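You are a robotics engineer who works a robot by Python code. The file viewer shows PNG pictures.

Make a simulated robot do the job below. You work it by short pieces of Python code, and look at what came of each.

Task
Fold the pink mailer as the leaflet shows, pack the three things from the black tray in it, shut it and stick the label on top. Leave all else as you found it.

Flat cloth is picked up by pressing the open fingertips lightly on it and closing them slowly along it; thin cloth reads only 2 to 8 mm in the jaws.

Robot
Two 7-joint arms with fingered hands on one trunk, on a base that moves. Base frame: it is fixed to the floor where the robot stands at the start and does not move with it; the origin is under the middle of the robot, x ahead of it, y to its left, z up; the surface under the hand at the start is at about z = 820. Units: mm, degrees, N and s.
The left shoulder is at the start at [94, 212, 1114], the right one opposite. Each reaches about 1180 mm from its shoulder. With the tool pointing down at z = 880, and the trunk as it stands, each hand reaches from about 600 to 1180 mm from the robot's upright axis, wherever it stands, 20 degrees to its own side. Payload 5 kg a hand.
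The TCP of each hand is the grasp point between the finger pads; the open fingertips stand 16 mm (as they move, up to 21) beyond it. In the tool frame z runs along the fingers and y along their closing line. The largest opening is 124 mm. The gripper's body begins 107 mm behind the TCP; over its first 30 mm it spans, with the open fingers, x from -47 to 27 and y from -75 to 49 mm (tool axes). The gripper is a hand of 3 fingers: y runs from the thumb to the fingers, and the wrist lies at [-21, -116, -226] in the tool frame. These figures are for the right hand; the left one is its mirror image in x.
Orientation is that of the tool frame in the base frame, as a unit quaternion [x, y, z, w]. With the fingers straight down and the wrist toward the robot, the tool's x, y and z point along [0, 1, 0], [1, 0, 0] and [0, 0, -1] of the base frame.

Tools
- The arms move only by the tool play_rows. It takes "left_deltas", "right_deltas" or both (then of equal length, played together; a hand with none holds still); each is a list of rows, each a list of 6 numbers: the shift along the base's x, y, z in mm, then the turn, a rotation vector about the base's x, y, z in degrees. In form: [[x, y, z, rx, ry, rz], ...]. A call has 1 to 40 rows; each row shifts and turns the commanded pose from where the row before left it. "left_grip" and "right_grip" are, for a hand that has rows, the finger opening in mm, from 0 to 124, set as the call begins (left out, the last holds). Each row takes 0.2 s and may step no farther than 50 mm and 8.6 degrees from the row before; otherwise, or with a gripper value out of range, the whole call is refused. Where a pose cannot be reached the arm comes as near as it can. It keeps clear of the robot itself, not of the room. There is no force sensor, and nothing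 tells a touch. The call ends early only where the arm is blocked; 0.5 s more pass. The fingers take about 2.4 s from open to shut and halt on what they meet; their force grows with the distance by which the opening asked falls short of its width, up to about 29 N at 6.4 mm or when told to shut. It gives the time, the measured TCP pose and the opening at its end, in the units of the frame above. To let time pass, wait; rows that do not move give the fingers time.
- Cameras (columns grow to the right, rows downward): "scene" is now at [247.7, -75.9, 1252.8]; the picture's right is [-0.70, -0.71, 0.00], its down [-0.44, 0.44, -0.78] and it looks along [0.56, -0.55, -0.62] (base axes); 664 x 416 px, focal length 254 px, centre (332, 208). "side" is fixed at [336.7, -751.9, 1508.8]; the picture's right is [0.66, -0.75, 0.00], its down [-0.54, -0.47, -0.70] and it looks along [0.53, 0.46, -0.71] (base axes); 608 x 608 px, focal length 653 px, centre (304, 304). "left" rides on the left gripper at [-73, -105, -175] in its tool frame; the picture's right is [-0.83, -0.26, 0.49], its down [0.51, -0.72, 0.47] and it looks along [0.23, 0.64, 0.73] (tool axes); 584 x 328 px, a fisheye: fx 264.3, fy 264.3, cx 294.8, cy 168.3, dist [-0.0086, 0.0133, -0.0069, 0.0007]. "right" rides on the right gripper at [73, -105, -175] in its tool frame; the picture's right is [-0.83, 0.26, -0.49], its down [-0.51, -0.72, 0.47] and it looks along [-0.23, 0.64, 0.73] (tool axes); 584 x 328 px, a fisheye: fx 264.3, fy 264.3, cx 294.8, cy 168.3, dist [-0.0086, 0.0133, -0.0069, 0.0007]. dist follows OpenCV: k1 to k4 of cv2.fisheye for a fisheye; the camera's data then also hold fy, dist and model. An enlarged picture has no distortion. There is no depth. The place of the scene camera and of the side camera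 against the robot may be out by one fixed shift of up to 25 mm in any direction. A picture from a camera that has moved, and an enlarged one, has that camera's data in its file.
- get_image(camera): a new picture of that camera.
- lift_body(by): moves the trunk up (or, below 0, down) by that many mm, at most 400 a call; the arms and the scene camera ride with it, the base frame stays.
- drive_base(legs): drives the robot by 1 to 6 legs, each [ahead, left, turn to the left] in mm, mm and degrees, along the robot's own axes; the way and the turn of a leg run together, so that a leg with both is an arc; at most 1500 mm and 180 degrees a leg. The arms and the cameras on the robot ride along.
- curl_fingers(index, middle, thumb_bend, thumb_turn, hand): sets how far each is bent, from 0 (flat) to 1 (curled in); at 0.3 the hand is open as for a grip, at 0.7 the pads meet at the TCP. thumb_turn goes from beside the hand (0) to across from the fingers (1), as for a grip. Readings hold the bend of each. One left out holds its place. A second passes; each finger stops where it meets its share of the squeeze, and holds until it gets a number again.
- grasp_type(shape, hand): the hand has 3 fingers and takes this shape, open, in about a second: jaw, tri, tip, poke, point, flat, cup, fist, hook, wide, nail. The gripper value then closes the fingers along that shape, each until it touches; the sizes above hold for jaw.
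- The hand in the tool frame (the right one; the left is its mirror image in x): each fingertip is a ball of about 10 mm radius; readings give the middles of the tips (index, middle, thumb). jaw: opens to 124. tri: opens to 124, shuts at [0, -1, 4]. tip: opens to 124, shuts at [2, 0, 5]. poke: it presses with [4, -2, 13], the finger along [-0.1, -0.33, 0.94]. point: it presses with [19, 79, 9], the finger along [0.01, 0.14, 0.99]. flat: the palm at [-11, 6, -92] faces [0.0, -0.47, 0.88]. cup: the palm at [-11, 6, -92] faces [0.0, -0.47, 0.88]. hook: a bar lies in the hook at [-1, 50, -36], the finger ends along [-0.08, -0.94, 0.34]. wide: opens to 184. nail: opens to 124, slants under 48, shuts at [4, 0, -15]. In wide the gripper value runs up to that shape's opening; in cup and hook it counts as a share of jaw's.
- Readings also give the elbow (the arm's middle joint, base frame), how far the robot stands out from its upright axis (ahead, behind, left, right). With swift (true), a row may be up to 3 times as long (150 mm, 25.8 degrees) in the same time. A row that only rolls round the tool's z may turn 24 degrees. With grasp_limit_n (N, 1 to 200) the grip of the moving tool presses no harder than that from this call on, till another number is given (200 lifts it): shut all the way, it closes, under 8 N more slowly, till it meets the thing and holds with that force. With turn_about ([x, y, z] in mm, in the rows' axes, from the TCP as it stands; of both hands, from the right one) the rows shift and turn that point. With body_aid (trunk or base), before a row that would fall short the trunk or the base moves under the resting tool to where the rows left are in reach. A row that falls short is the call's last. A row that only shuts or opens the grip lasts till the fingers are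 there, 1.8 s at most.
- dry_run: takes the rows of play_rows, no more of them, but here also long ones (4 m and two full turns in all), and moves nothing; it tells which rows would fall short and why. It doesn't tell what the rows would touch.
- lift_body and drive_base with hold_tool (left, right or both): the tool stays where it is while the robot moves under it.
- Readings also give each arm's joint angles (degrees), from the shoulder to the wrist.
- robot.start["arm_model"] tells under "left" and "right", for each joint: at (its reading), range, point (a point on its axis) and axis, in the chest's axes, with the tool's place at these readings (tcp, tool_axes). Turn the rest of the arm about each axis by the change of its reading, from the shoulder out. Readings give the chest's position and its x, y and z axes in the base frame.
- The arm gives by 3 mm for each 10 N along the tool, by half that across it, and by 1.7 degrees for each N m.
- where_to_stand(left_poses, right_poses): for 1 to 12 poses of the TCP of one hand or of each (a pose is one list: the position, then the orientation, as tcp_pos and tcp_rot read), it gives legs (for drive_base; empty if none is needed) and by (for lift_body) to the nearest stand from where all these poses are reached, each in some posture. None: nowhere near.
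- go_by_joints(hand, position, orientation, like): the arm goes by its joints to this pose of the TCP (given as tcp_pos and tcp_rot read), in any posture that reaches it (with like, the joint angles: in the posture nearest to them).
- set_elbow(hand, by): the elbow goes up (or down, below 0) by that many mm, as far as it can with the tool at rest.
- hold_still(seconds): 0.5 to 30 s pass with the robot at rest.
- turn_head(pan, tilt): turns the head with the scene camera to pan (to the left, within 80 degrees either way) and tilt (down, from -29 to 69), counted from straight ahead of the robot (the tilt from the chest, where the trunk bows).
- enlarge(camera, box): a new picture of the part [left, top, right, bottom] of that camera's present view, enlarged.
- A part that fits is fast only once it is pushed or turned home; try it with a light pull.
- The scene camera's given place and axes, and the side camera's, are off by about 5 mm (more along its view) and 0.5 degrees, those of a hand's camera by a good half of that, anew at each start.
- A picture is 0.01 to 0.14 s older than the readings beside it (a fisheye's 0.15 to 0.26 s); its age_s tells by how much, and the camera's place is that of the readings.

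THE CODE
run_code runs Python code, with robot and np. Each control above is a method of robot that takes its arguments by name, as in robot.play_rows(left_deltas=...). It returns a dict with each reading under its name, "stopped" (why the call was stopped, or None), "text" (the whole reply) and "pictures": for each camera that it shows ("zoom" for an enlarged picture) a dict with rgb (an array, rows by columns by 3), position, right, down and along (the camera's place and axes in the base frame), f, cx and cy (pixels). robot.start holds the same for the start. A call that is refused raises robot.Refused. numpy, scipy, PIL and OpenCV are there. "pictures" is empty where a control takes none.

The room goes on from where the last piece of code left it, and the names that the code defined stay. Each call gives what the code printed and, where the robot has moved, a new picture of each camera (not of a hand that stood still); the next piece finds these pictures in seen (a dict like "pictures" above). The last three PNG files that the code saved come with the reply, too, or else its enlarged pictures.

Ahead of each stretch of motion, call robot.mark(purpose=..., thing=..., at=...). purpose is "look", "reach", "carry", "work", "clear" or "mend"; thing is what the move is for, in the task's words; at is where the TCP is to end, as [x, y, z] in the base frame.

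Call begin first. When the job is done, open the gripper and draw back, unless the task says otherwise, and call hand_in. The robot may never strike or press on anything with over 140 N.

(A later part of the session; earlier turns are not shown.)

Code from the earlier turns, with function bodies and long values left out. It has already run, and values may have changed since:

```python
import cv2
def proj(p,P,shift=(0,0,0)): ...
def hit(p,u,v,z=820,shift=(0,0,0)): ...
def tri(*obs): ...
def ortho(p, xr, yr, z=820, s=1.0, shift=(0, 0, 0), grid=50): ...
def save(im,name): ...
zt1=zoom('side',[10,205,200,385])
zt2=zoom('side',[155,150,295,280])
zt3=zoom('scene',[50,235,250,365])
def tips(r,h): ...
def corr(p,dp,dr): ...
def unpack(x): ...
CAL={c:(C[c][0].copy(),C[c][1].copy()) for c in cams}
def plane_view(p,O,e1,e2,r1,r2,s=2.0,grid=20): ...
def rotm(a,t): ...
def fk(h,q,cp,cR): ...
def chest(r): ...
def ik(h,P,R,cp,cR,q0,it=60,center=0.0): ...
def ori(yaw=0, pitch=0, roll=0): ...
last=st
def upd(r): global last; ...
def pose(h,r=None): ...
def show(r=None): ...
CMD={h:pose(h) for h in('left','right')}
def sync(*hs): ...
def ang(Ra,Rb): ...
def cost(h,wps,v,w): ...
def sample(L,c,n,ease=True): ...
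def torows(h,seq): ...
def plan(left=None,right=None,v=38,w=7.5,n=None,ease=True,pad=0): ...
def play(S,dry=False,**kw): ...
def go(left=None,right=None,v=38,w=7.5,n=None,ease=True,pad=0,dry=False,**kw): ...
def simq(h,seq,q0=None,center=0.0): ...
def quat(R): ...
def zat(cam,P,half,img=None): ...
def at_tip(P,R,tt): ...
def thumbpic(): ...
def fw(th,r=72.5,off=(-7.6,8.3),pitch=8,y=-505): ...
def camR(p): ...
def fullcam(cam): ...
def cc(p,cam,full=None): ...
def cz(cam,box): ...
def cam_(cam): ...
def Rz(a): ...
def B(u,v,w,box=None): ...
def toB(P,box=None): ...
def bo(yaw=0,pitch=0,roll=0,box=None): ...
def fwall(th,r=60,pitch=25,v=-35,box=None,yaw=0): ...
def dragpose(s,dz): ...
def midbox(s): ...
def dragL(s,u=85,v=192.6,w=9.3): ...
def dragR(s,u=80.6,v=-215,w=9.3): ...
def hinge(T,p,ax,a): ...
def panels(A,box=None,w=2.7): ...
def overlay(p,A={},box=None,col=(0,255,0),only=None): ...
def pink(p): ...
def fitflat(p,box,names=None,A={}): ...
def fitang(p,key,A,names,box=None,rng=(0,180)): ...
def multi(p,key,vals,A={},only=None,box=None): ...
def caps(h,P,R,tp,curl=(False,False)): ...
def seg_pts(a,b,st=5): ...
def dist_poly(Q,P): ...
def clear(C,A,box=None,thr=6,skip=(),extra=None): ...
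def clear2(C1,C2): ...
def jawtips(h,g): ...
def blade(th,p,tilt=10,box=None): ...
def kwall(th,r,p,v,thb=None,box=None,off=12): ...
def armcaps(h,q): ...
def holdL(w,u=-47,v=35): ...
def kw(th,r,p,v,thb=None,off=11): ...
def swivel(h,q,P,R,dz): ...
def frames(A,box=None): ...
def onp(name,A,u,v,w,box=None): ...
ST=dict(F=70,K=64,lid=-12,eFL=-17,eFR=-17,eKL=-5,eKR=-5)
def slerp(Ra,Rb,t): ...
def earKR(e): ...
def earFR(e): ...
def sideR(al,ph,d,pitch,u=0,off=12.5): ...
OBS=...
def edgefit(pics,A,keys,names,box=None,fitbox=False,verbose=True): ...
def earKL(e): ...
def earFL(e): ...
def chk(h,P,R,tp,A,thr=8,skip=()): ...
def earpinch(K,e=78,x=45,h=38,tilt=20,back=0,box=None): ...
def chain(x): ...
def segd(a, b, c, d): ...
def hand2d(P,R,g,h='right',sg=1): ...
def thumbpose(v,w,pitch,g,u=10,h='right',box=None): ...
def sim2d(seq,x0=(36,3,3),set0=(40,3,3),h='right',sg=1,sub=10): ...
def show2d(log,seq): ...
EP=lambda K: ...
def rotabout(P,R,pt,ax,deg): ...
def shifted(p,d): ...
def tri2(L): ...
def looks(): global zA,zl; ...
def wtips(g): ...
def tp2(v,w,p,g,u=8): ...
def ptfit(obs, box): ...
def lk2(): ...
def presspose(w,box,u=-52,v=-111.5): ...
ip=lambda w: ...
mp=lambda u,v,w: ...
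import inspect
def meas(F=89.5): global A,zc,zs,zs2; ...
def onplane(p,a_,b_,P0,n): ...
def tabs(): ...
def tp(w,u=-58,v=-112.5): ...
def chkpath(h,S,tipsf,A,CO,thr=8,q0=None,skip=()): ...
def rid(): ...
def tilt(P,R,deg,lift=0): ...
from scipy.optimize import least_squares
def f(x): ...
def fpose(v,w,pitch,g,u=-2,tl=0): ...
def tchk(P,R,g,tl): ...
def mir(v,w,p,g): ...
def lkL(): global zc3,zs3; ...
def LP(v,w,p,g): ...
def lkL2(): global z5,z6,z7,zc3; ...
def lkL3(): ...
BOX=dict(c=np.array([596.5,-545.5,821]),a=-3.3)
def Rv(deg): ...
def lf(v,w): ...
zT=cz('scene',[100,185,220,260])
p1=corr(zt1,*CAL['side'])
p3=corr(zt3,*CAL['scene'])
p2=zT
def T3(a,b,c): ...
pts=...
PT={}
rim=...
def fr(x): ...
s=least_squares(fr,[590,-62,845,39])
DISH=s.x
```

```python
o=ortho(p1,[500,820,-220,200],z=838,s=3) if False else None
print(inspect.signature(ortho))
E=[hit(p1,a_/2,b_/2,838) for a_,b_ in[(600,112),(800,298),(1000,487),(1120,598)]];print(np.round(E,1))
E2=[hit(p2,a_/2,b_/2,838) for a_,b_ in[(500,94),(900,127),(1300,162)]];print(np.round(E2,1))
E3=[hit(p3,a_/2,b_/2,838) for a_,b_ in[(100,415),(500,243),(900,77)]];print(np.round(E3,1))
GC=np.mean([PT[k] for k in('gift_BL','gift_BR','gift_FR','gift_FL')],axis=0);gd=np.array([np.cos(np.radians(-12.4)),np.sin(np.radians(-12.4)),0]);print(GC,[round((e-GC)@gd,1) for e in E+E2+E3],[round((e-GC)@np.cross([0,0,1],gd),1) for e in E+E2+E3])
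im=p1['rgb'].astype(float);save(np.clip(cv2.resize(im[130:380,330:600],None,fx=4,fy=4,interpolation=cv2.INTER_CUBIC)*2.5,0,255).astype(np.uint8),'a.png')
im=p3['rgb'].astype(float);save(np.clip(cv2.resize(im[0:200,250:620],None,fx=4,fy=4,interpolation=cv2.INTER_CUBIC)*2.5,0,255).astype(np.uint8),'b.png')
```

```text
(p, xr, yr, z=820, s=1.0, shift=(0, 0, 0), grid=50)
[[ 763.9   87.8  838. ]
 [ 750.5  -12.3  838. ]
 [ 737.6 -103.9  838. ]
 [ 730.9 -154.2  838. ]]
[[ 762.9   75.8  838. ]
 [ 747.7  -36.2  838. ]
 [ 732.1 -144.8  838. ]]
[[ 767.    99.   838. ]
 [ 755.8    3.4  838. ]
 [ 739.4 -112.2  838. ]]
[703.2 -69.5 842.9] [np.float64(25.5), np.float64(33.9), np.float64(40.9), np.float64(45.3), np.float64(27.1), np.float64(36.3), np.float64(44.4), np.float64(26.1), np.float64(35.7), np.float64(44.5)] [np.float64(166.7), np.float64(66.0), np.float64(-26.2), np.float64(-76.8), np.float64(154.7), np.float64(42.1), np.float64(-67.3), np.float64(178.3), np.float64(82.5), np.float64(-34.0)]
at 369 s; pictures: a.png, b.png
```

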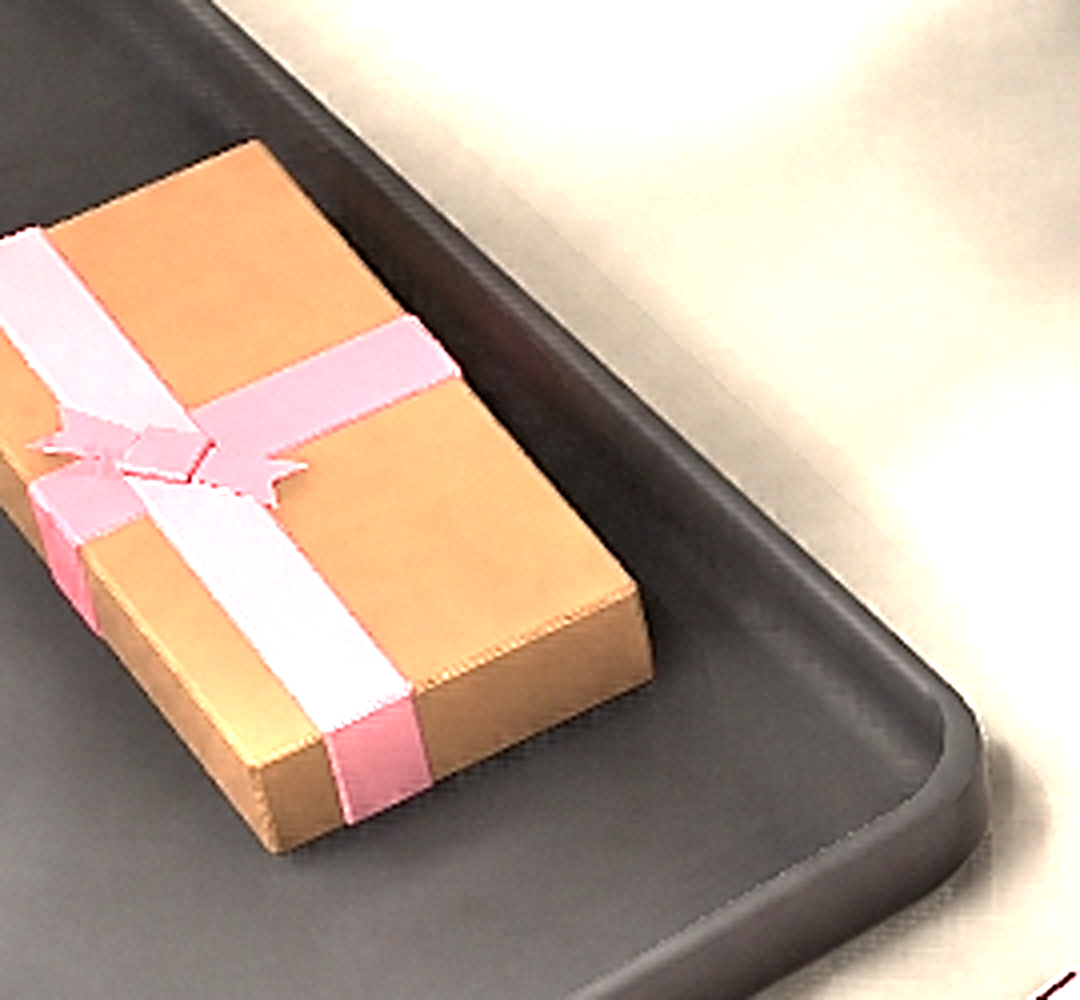

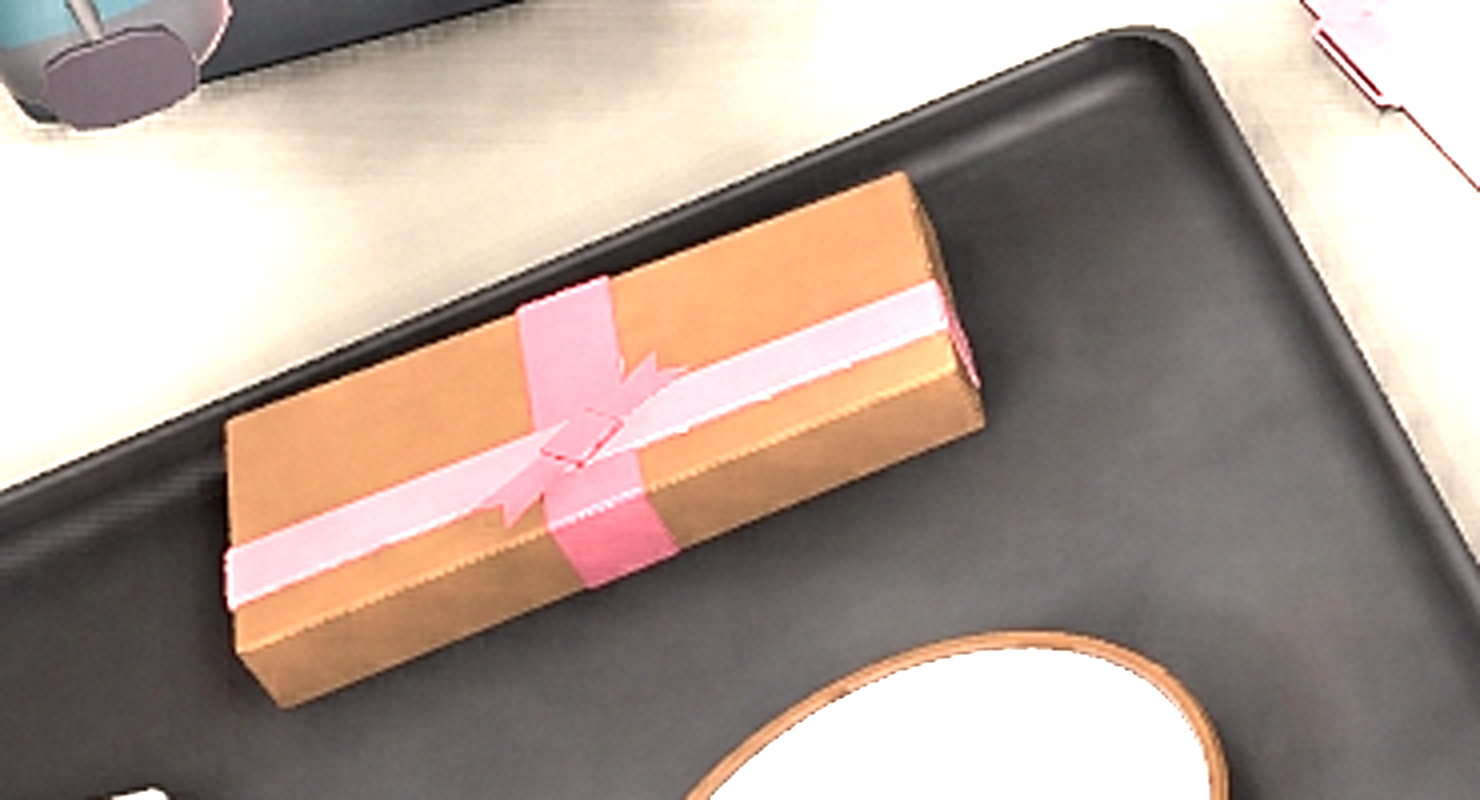

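```python
TC=np.mean([PT[k] for k in('tile_BL','tile_BR','tile_FR','tile_FL')],axis=0);print(TC)
def tryseq(W,name):
    S=plan(left=W,v=45,w=8.4,ease=False)['left'];qs=simq('left',S,center=0.05)
    print(name,len(S),'min margin',round(min(m for q,e,m,el in qs)),'max err',round(max(e for q,e,m,el in qs),1))
    for P,R in W:
        i=int(np.argmin([np.linalg.norm(p-P)+ang(R,r_) for p,r_ in S]));print('  ',P.round(),qs[i][0].round(),round(qs[i][2]),qs[i][3].round())
    rows=torows('left',W);r=robot.dry_run(left_deltas=rows);print(r['text'][:600])
Pl,Rl=CMD['left'];up=(Pl+[0,10,50],Rl)
g=np.array([700,-69,843.])
WA=[up,(np.array([640,-230,960.]),ori(-8)),(g+[0,0,70],ori(77.6)),(g,ori(77.6)),(g+[0,0,110],ori(77.6)),(B(-10,-34,130),bo(90)),(B(0,-34,18),bo(90))]
tryseq(WA,'A')
WB=[up,(g+[0,0,70],ori(-102.4)),(g,ori(-102.4)),(g+[0,0,110],ori(-102.4)),(B(-10,-24,130),bo(-90)),(B(0,-24,18),bo(-90))]
tryseq(WB,'B')
```

```text
[662.6  52.2 837.2]
A 40 min margin 0 max err 655.4
   [ 581. -398.  954.] [ 146.   46. -113.  103.  -44.   51.  126.] 24 [ 322.   61. 1233.]
   [ 640. -230.  960.] [  80.   29.  -14.  114. -140.  110.  172.] 0 [306. -31. 842.]
   [700. -69. 913.] [  70.    8.    0.  119. -164.  111.  172.] 0 [ 288. -193.  750.]
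   [700. -69. 843.] [  62.   -3.    6.  125. -164.  101.  172.] 0 [ 238. -279.  709.]
   [700. -69. 953.] [  75.   12.   -4.  116. -164.  115.  172.] 0 [ 315. -161.  782.]
   [ 585. -579.  951.] [  61.   -8.  -59.  144. -164.  115.  172.] 0 [ 210. -354.  704.]
   [ 595. -579.  839.] [ -21.  -23.  -49.  144. -164.   71.  172.] 0 [-357. -470.  851.]
left hand would fall short: row 2, 3, 4, 5, 6, 7 (row 2: joint 6, 7 at its end (1 is at the shoulder); short by 62.0 mm and 30.0 degrees; another posture of the arm reaches the last pose; with body_aid the robot looks for a place from which the rows are in reach)
left fingertips at the last pose, as now bent (base frame): [[605.0, -554.0, 834.0], [582.0, -554.0, 834.0], [594.0, -604.0, 835.0]]
B 27 min margin 20 max err 0.0
   [ 581. -398.  954.] [ 146.   46. -113.  103.  -44.   51.  126.] 24 [ 322.   61. 1233.]
   [700. -69. 913.] [125.  52. -88.  64. -54.  92.  91.] 23 [ 307.   96. 1120.]
   [700. -69. 843.] [121.  52. -88.  64. -55.  89.  89.] 26 [ 306.   96. 1098.]
   [700. -69. 953.] [127.  52. -86.  63. -54.  95.  93.] 20 [ 308.   94. 1132.]
   [ 585. -569.  951.] [129.  31. -88.  97. -68.  61. 149.] 23 [ 411.  -43. 1146.]
   [ 595. -569.  839.] [122.  28. -92.  96. -74.  54. 147.] 25 [ 420.  -62. 1093.]
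every row is in reach
left fingertips at the last pose, as now bent (base frame): [[587.0, -593.0, 834.0], [610.0, -593.0, 834.0], [598.0, -544.0, 835.0]]
at 369 s; pictures: scene, side
```

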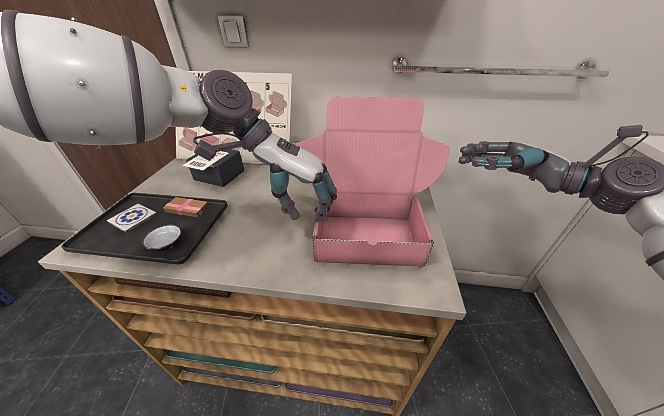

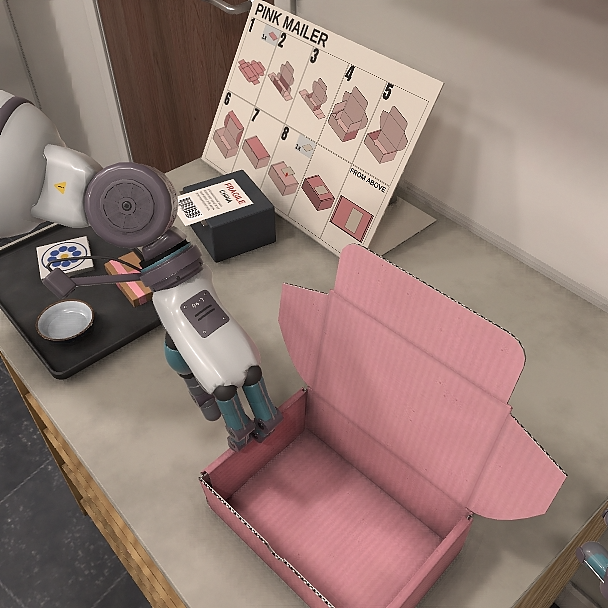

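```python
t_=np.array([662.6,52.2,842.]);d_=np.array([580.8,-72.4,847.])
WB=[up,(t_+[0,0,70],ori(-117.2)),(t_,ori(-117.2)),(t_+[0,0,110],ori(-117.2)),(B(17,33,130),bo(-90)),(B(27,33,18),bo(-90)),(B(27,33,130),bo(-90)),(d_+[0,0,90],ori(-90)),(d_,ori(-90))]
tryseq(WB,'B')
for P,R,g_ in((B(27,33,18),bo(-90),88),(B(27,33,110),bo(-90),88),(B(15,33,125),bo(-90),88),(B(27,33,32),bo(-90),90),(B(-43,0,20),bo(-90),108)):
    q=simq('left',[(P,R)]*3,q0=[122,28,-92,96,-74,54,147])[-1][0]
    print(toB(P).round(),clear(caps('left',P,R,jawtips('left',g_))+armcaps('left',q),ST,thr=22,skip=('floor','table')))
```

```text
B 45 min margin 7 max err 0.0
   [ 581. -398.  954.] [ 146.   46. -113.  103.  -44.   51.  126.] 24 [ 322.   61. 1233.]
   [663.  52. 912.] [127.  55. -90.  57. -55. 106.  71.] 9 [ 288.  112. 1126.]
   [663.  52. 842.] [123.  54. -93.  53. -55. 103.  65.] 12 [ 294.  107. 1102.]
   [663.  52. 952.] [130.  54. -93.  54. -54. 108.  69.] 7 [ 294.  107. 1140.]
   [ 615. -514.  951.] [128.  33. -88.  95. -66.  63. 144.] 28 [ 402.  -26. 1144.]
   [ 625. -514.  839.] [122.  32. -90.  93. -70.  58. 141.] 31 [ 406.  -32. 1096.]
   [ 625. -514.  951.] [128.  32. -87.  93. -66.  63. 143.] 29 [ 406.  -33. 1139.]
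   [581. -72. 937.] [120.  69. -78.  92. -57.  83. 112.] 32 [ 184.  178. 1107.]
   [581. -72. 847.] [113.  70. -80.  92. -59.  76. 108.] 39 [ 180.  178. 1081.]
every row is in reach
left fingertips at the last pose, as now bent (base frame): [[574.0, -96.0, 842.0], [597.0, -95.0, 842.0], [582.0, -46.0, 843.0]]
[27. 33. 18.] {'palm-lid': 22, 'wrist-lid': 17, 'wrist-tuck': 19, 'wrist-dL': 10, 'flange-lid': 17, 'flange-dL': 17, 'thumb2-eKL': 14, 'thumb2-oL': 18, 'thumb2-sL': 19, 'thumb2-iL': 10, 'thumbtip-eKL': 14, 'thumbtip-oL': 18, 'thumbtip-iL': 10, 'fore2-dL': 17}
[ 27.  33. 110.] {}
[ 15.  33. 125.] {}
[27. 33. 32.] {'wrist-lid': 22, 'wrist-tuck': 21, 'wrist-dL': 19, 'flange-lid': 19, 'flange-dL': 19, 'thumb2-eKL': 13, 'thumb2-oL': 17, 'thumb2-sL': 16, 'thumb2-iL': 9, 'thumbtip-eKL': 13, 'thumbtip-oL': 17, 'thumbtip-iL': 9}
[-43.  -0.  20.] {'index1-F': 18, 'index2-F': 16, 'index3-F': 16, 'indextip-F': 16}
at 369 s; pictures: scene, side
```

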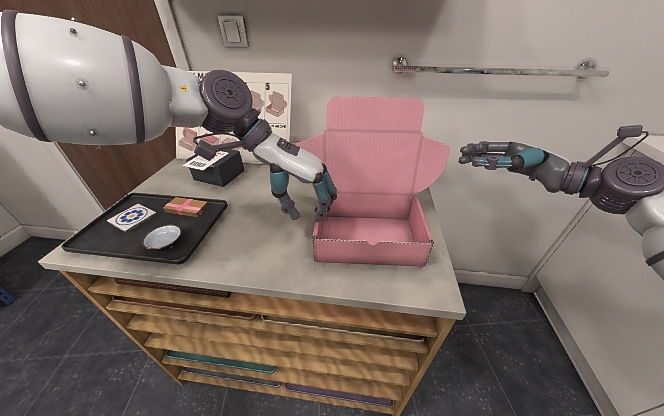

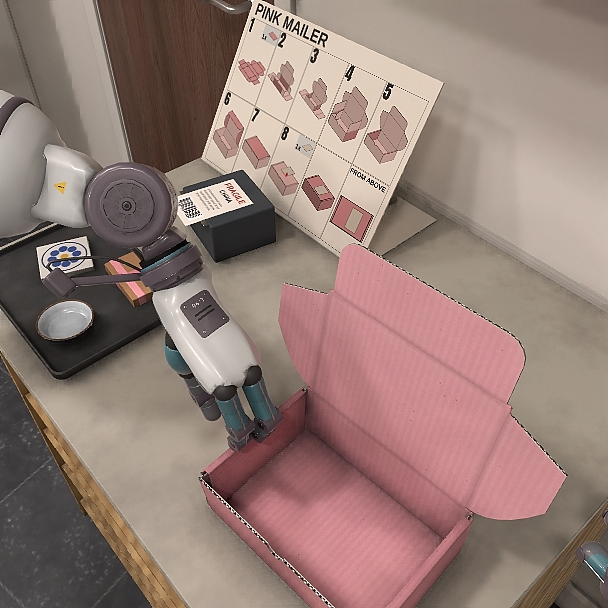

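```python
RT=ori(-117.2,-0.5,0)
Tg=np.array([662.6,52.2,0])-RT@[1.0,0,0]*[1,1,0]
Tpre=Tg+[0,0,885]
robot.mark(purpose='reach',thing='tile',at=Tpre.round().tolist())
r=go(left=[(Pl+[0,3,28],Rl),(np.array([600,-300,950.]),ori(-98,2,0)),(np.array([650,-10,925.]),ori(-114)),(Tpre,RT)],v=44,left_grip=98)
show();print(last['left_fingertips'])
def ovl(p,polys,col=(0,255,0)):
    im=p['rgb'].copy()
    for P in polys:
        P=np.array(P);Q=np.vstack([np.linspace(a,b,8,endpoint=False) for a,b in zip(P,np.roll(P,-1,0))]);cv2.polylines(im,[np.round(proj(p,Q)*16).astype(np.int32)],True,col,1,cv2.LINE_AA,4)
    return im
TILE=[PT[k] for k in('tile_BL','tile_BR','tile_FR','tile_FL')];GIFT=[PT[k] for k in('gift_BL','gift_BR','gift_FR','gift_FL')]
DRIM=[[DISH[0]+DISH[3]*np.cos(a),DISH[1]+DISH[3]*np.sin(a),DISH[2]] for a in np.linspace(0,2*np.pi,24,endpoint=False)]
z4=zat('left',TC,70);z5=zat('left',np.array([590,-60,842]),60);save(np.hstack([ovl(z4,[TILE,GIFT,DRIM]),ovl(z5,[TILE,GIFT,DRIM])]),'a.png')
```

```text
left at [663.7  53.  884.6] err [ 2.   0.3 -0.4] rot err 0.6 grip 97.9
left [663.7  53.  884.6] grip 97.9 wide [0.39, 0.39, 0.38, 0.99] q [ 139.   52. -120.   54.  -41.   98.   61.] elb [ 299.   99. 1177.] 
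   tips [[629.5, 6.0, 879.1], [650.7, -5.7, 878.4], [691.3, 106.0, 880.9]]
right [ 681.7 -777.7  992.7] grip 42.9 jaw [0.56, 0.56, 0.56, 1.0] q [ 63.  61. -21.  98. 125. -39.  40.] elb [  128. -1094.   916.] 
   tips [[714.4, -774.4, 994.7], [709.5, -775.1, 972.1], [649.8, -772.1, 999.0]]
t 373.5 base [-106.4, -467.9, 0.0] chest [-32.0, -469.1, 1124.6]
[[-8.8, 57.5, 4.6], [15.4, 58.2, 5.1], [0.2, -59.7, 4.7]]
at 374 s; pictures: scene, left, side, a.png
```

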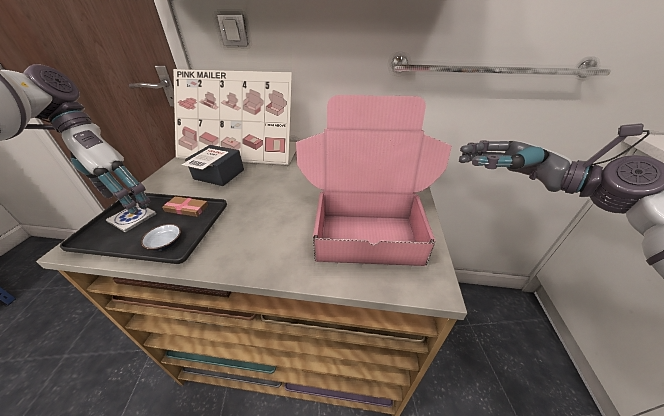

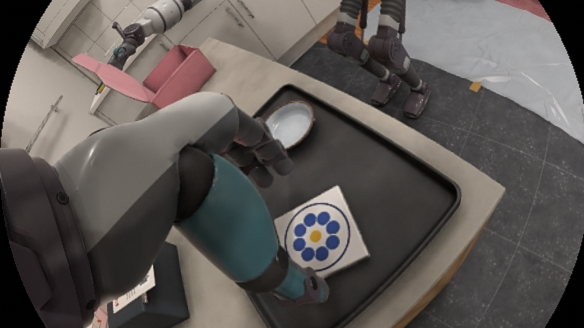

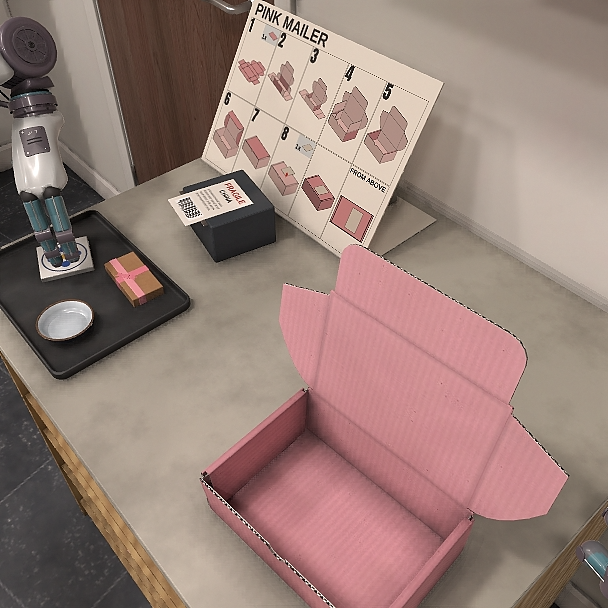

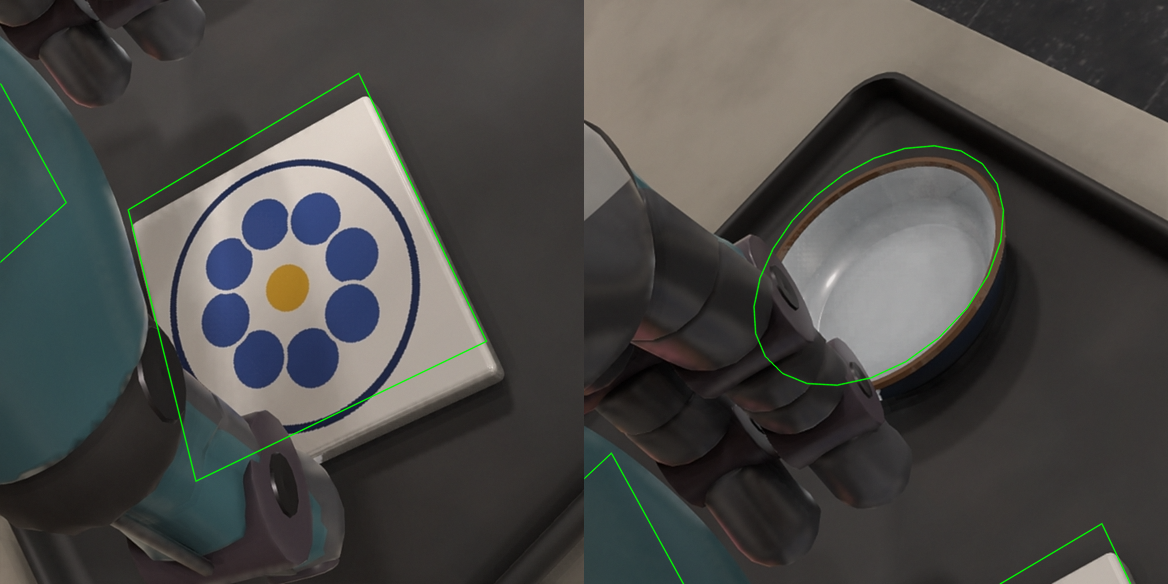

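```python
px={'tile_FR':(366,96),'tile_FL':(497,372),'tile_BR':(132,225),'tile_c':(287,288)}
for z in(837.3,833,829):
    H={k:hit(z4,*v,z) for k,v in px.items()};print(z,[(H[k]-PT[k]).round(1)[:2] for k in H],np.linalg.norm(H['tile_FR']-H['tile_FL']).round(1),np.linalg.norm(H['tile_FR']-H['tile_BR']).round(1))
print(tri2([(z4,287,288),(p1,349/2,360/2)]),tri2([(z4,287,288),(p3,367/2,558/2)]),tri2([(z4,287,288),(p2,354/2,343/2)]))
zs=zat('side',np.array([660,30,870]),45);im=ovl(zs,[TILE]);zc=zat('scene',np.array([660,40,870]),26);im2=ovl(zc,[TILE])
for t in tips(last,'left'):
    for p,i_ in((zs,im),(zc,im2)):
        uv=proj(p,np.array(t));cv2.circle(i_,tuple(np.round(uv).astype(int)),int(10*p['f']/((np.array(t)-p['position'])@p['along'])),(255,255,0),1)
save(np.hstack([im,cv2.resize(im2,(970,608))]),'a.png')
```

```text
837.3 [array([4.3, 6.5]), array([4. , 5.6]), array([2.3, 5.5]), array([3.3, 4.6])] 78.4 77.7
833 [array([3.7, 3.8]), array([4. , 4.3]), array([3. , 2.1]), array([3.7, 2.2])] 79.9 79.1
829 [array([3. , 1.3]), array([4., 3.]), array([ 3.6, -1. ]), array([ 4., -0.])] 81.3 80.5
(array([665.3,  56.5, 835.2]), [1.1, 1.1]) (array([667. ,  54.6, 833.7]), [0.8, 0.8]) (array([666.4,  55.7, 834.3]), [0.1, 0.1])
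at 374 s; pictures: a.png
```

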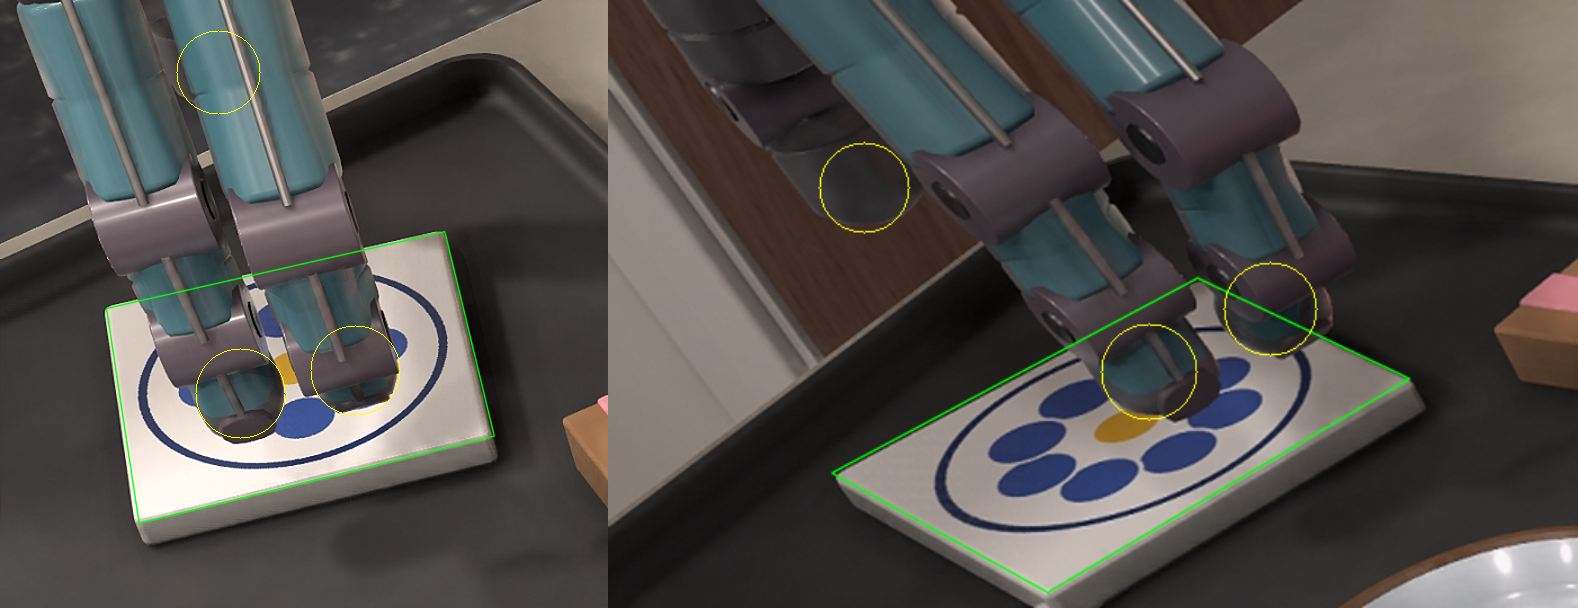

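```python
DT=np.array([3.5,3.3,-3.0])
Tg=np.array([666.2,55.6,838.0])-RT@[1.5,-0.5,0]*[1,1,0]-[1.2,0,0]
robot.mark(purpose='reach',thing='tile',at=Tg.round().tolist())
r=go(left=[(Tg+[0,0,10],RT),(Tg,RT)],v=12)
print(np.round(tips(last,'left'),1))
r=play({'left':[CMD['left']]*2},left_grip=60,grasp_limit_n=14)
print(np.round(tips(last,'left'),1),last['left_fingertips'])
zs=zat('side',np.array([660,30,840]),40);z4=zat('left',TC,70);save(np.hstack([zs['rgb'],cv2.resize(z4['rgb'],(608,608))]),'a.png')
```

```text
left at [663.7  56.  841.3] err [0.3 0.2 3.3] rot err 0.4 grip 97.4
[[629.5   8.9 836.6]
 [651.4  -2.9 837.5]
 [691.2 109.  836.7]]
left at [663.9  54.7 842.2] err [ 0.5 -1.1  4.2] rot err 0.4 grip 75.0
[[634.6  18.4 836.7]
 [657.    5.2 836.8]
 [686.1  97.5 838.2]] [[-9.4, 45.7, 5.4], [16.6, 47.2, 5.2], [0.1, -48.2, 4.2]]
at 377 s; pictures: scene, left, side, a.png
```

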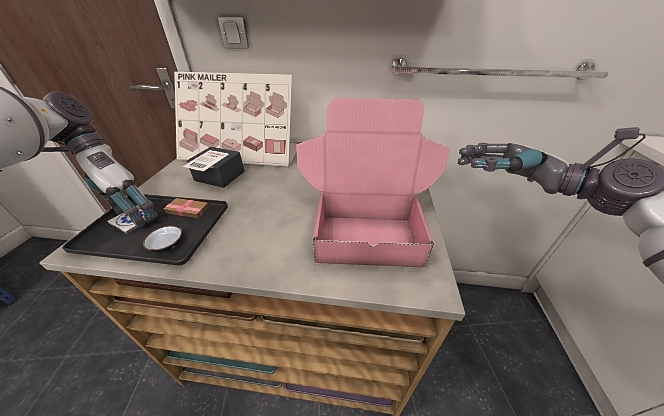

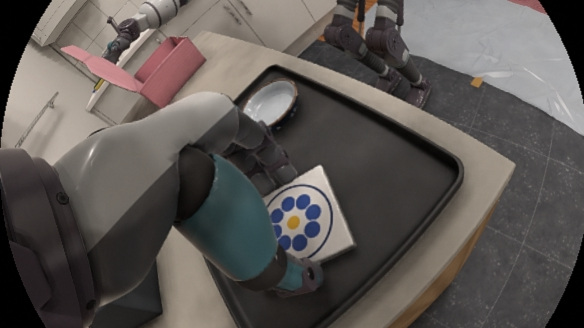

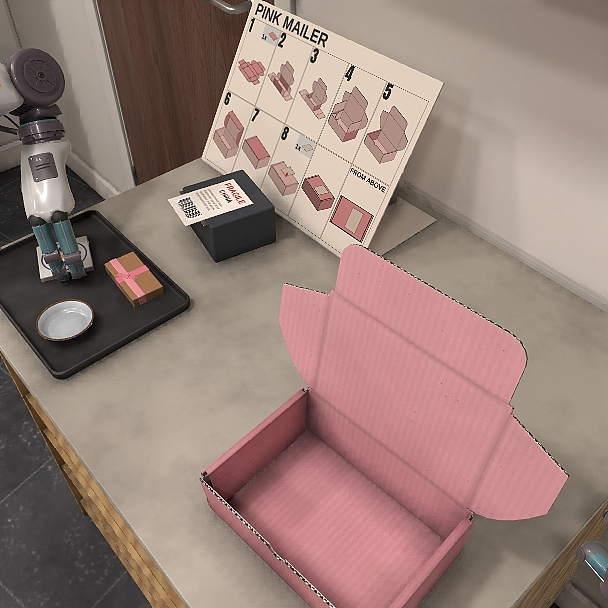

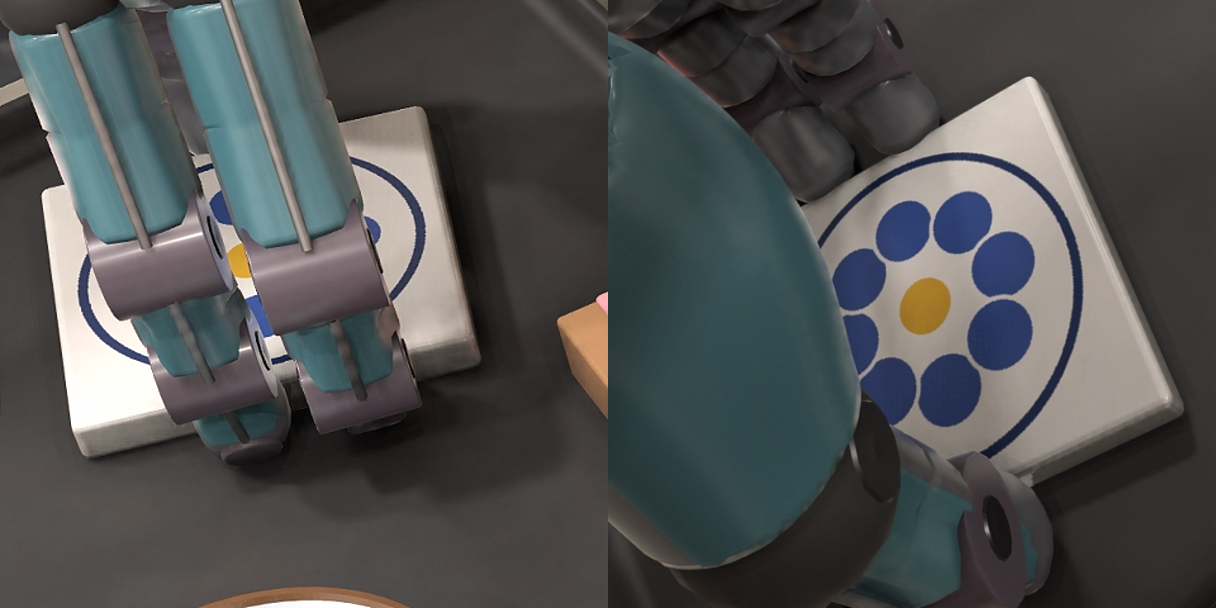

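```python
robot.mark(purpose='carry',thing='tile',at=B(27,33,18).round().tolist())
r=go(left=[(Tg+[0,0,42],RT)],v=10)
print(last['left_fingertips'])
zs=zat('side',np.array([660,30,875]),45);z4=zat('left',TC+[0,0,38],70);zc=zat('scene',np.array([660,40,875]),22);save(np.hstack([zs['rgb'],cv2.resize(z4['rgb'],(608,608))]),'a.png');save(zc['rgb'],'b.png')
zs3=cz('side',[170,350,428,608]);zc3=cz('scene',[280,170,460,280]);save(np.hstack([overlay(zs3,ST,BOX),cv2.resize(overlay(zc3,ST,BOX),(970,608))]),'d.png')
```

```text
left at [665.7  58.5 880.6] err [2.3 2.7 0.6] rot err 0.4 grip 74.2
[[-9.4, 45.7, 5.4], [16.3, 47.2, 5.3], [-0.1, -49.4, 3.7]]
at 379 s; pictures: scene, left, side, a.png, b.png, d.png
```

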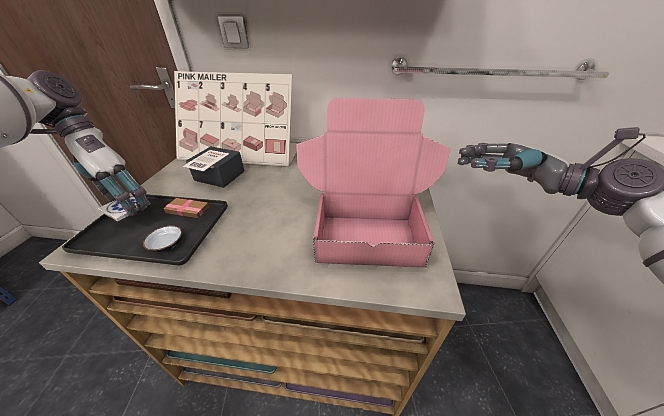

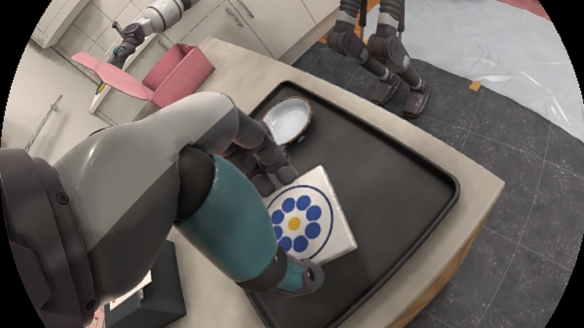

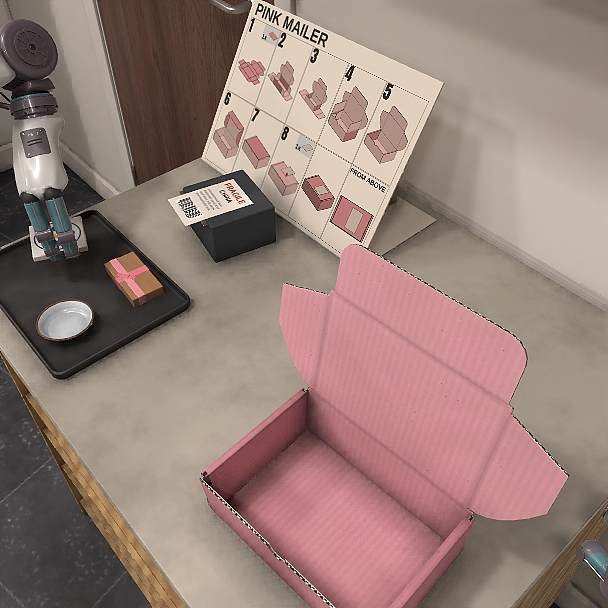

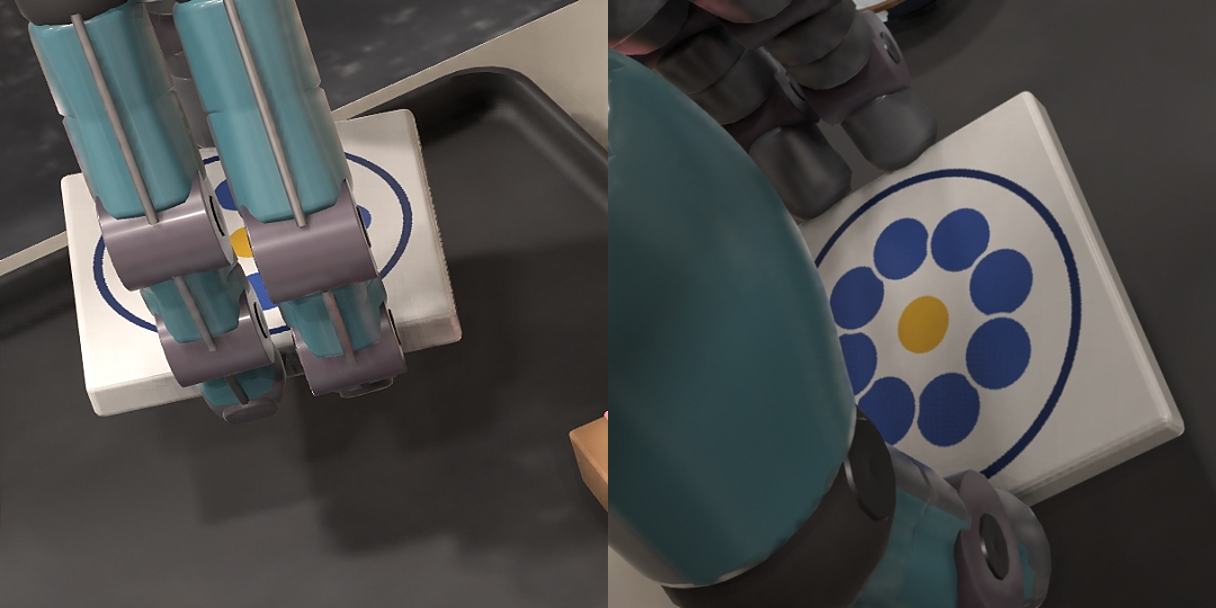

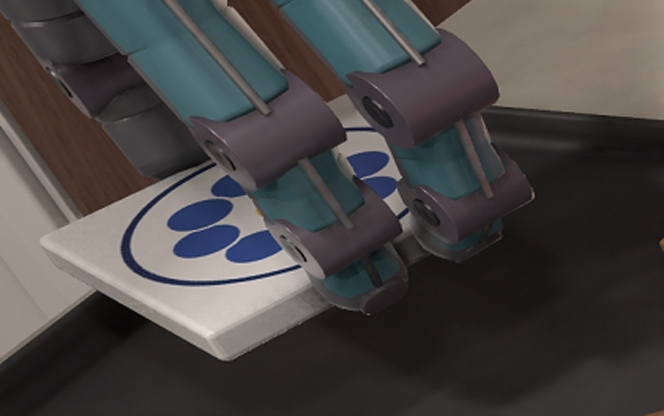

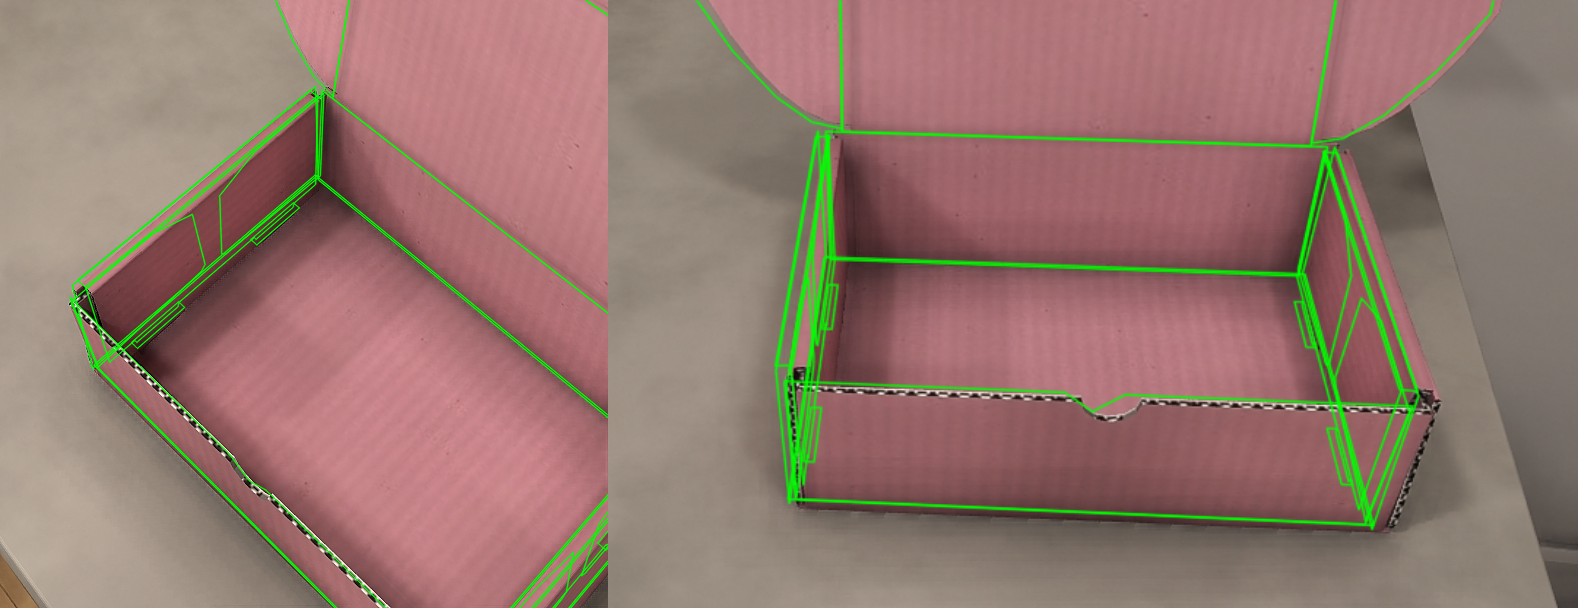

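```python
BOX=dict(c=np.array([596.5,-546.5,821]),a=-3.3)
RB=bo(-90,-0.5,0)
W=[(np.array([655,20,925.]),ori(-114,-0.5)),(np.array([615,-280,950.]),ori(-100,-0.5)),(B(12,70,128),RB),(B(22,31,100),RB),(B(24.5,31,36),RB)]
S=plan(left=W,v=30)['left']
qs=simq('left',S);print([ (toB(P).round(),clear(caps('left',P,R,jawtips('left',76))+armcaps('left',q[0]),ST,thr=10,extra=OBS)) for (P,R),q in zip(S,qs)][8:])
r=play({'left':S})
r=go(left=[(B(24.5,31,16.5),RB)],v=5)
print([toB(t).round(1) for t in tips(last,'left')])
z4=zat('left',B(26,31,12),70);zs=zat('side',B(26,31,12),70);save(np.hstack([zs['rgb'],cv2.resize(z4['rgb'],(608,608))]),'a.png')
```

```text
[(array([ 12., 392., 119.]), {}), (array([ 10., 363., 121.]), {}), (array([  8., 335., 123.]), {}), (array([  6., 307., 126.]), {}), (array([  4., 279., 128.]), {}), (array([  4., 250., 129.]), {}), (array([  5., 222., 129.]), {}), (array([  6., 193., 129.]), {}), (array([  8., 165., 128.]), {}), (array([  9., 136., 128.]), {}), (array([ 10., 108., 128.]), {}), (array([ 12.,  79., 128.]), {}), (array([ 16.,  55., 117.]), {}), (array([ 22.,  32., 101.]), {}), (array([23., 31., 73.]), {}), (array([24., 31., 49.]), {}), (array([25., 31., 36.]), {})]
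left at [ 625.2 -516.3  856.3] err [ 2.5  0.7 -0.7] rot err 0.5 grip 58.8
left at [ 622.8 -517.2  838.6] err [ 0.1 -0.2  1.1] rot err 0.4 grip 58.6
[array([16.7, -8.4, 12.1]), array([41.3, -9.6, 13.1]), array([25.1, 71. , 13.8])]
at 386 s; pictures: scene, left, side, a.png
```

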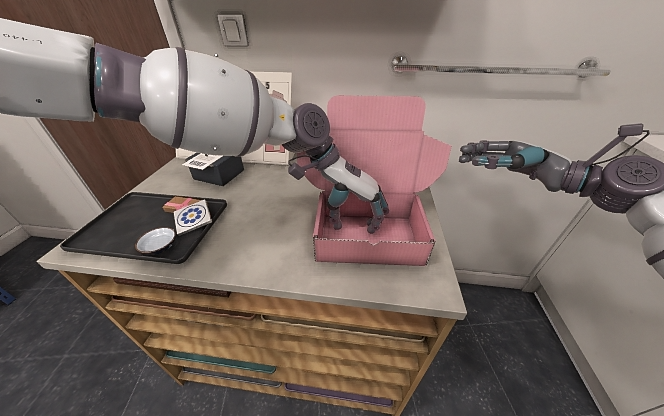

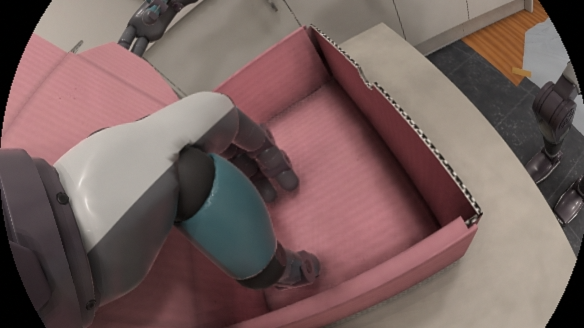

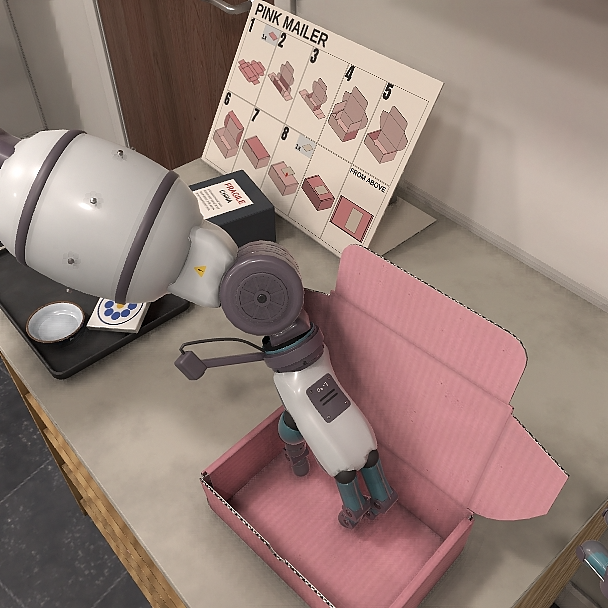

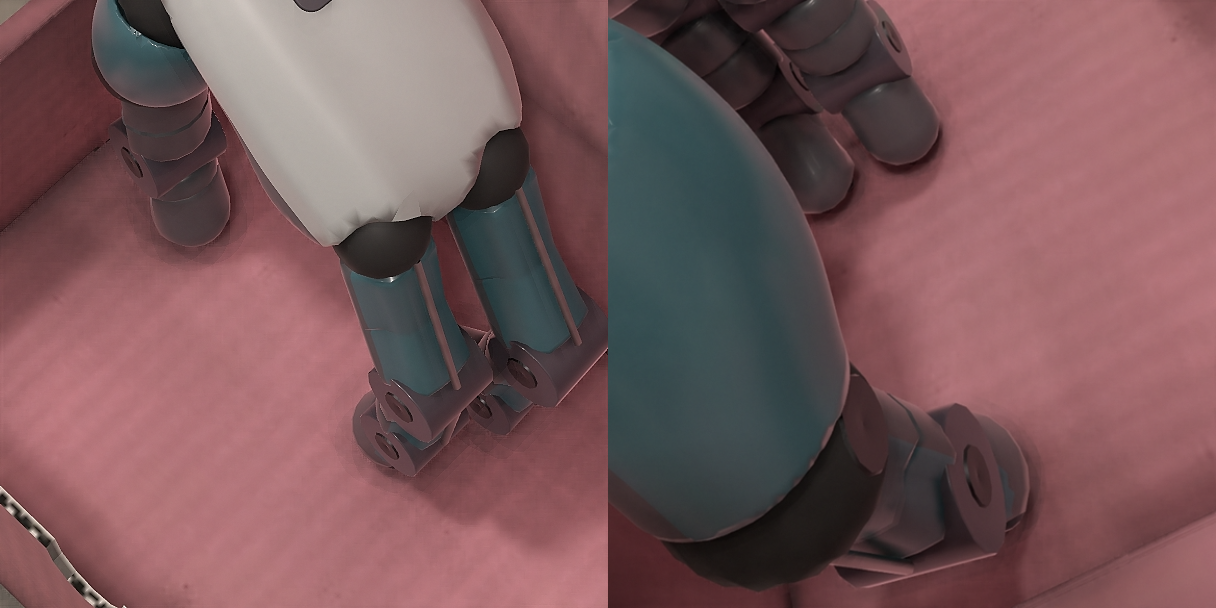

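```python
zT=cz('scene',[120,180,240,262]);save(cv2.resize(zT['rgb'],None,fx=2,fy=2,interpolation=cv2.INTER_CUBIC),'a.png')
zs=cz('side',[10,240,170,400]);save(cv2.resize(zs['rgb'],None,fx=1.6,fy=1.6,interpolation=cv2.INTER_CUBIC),'b.png')
```

```text
at 386 s; pictures: a.png, b.png
```

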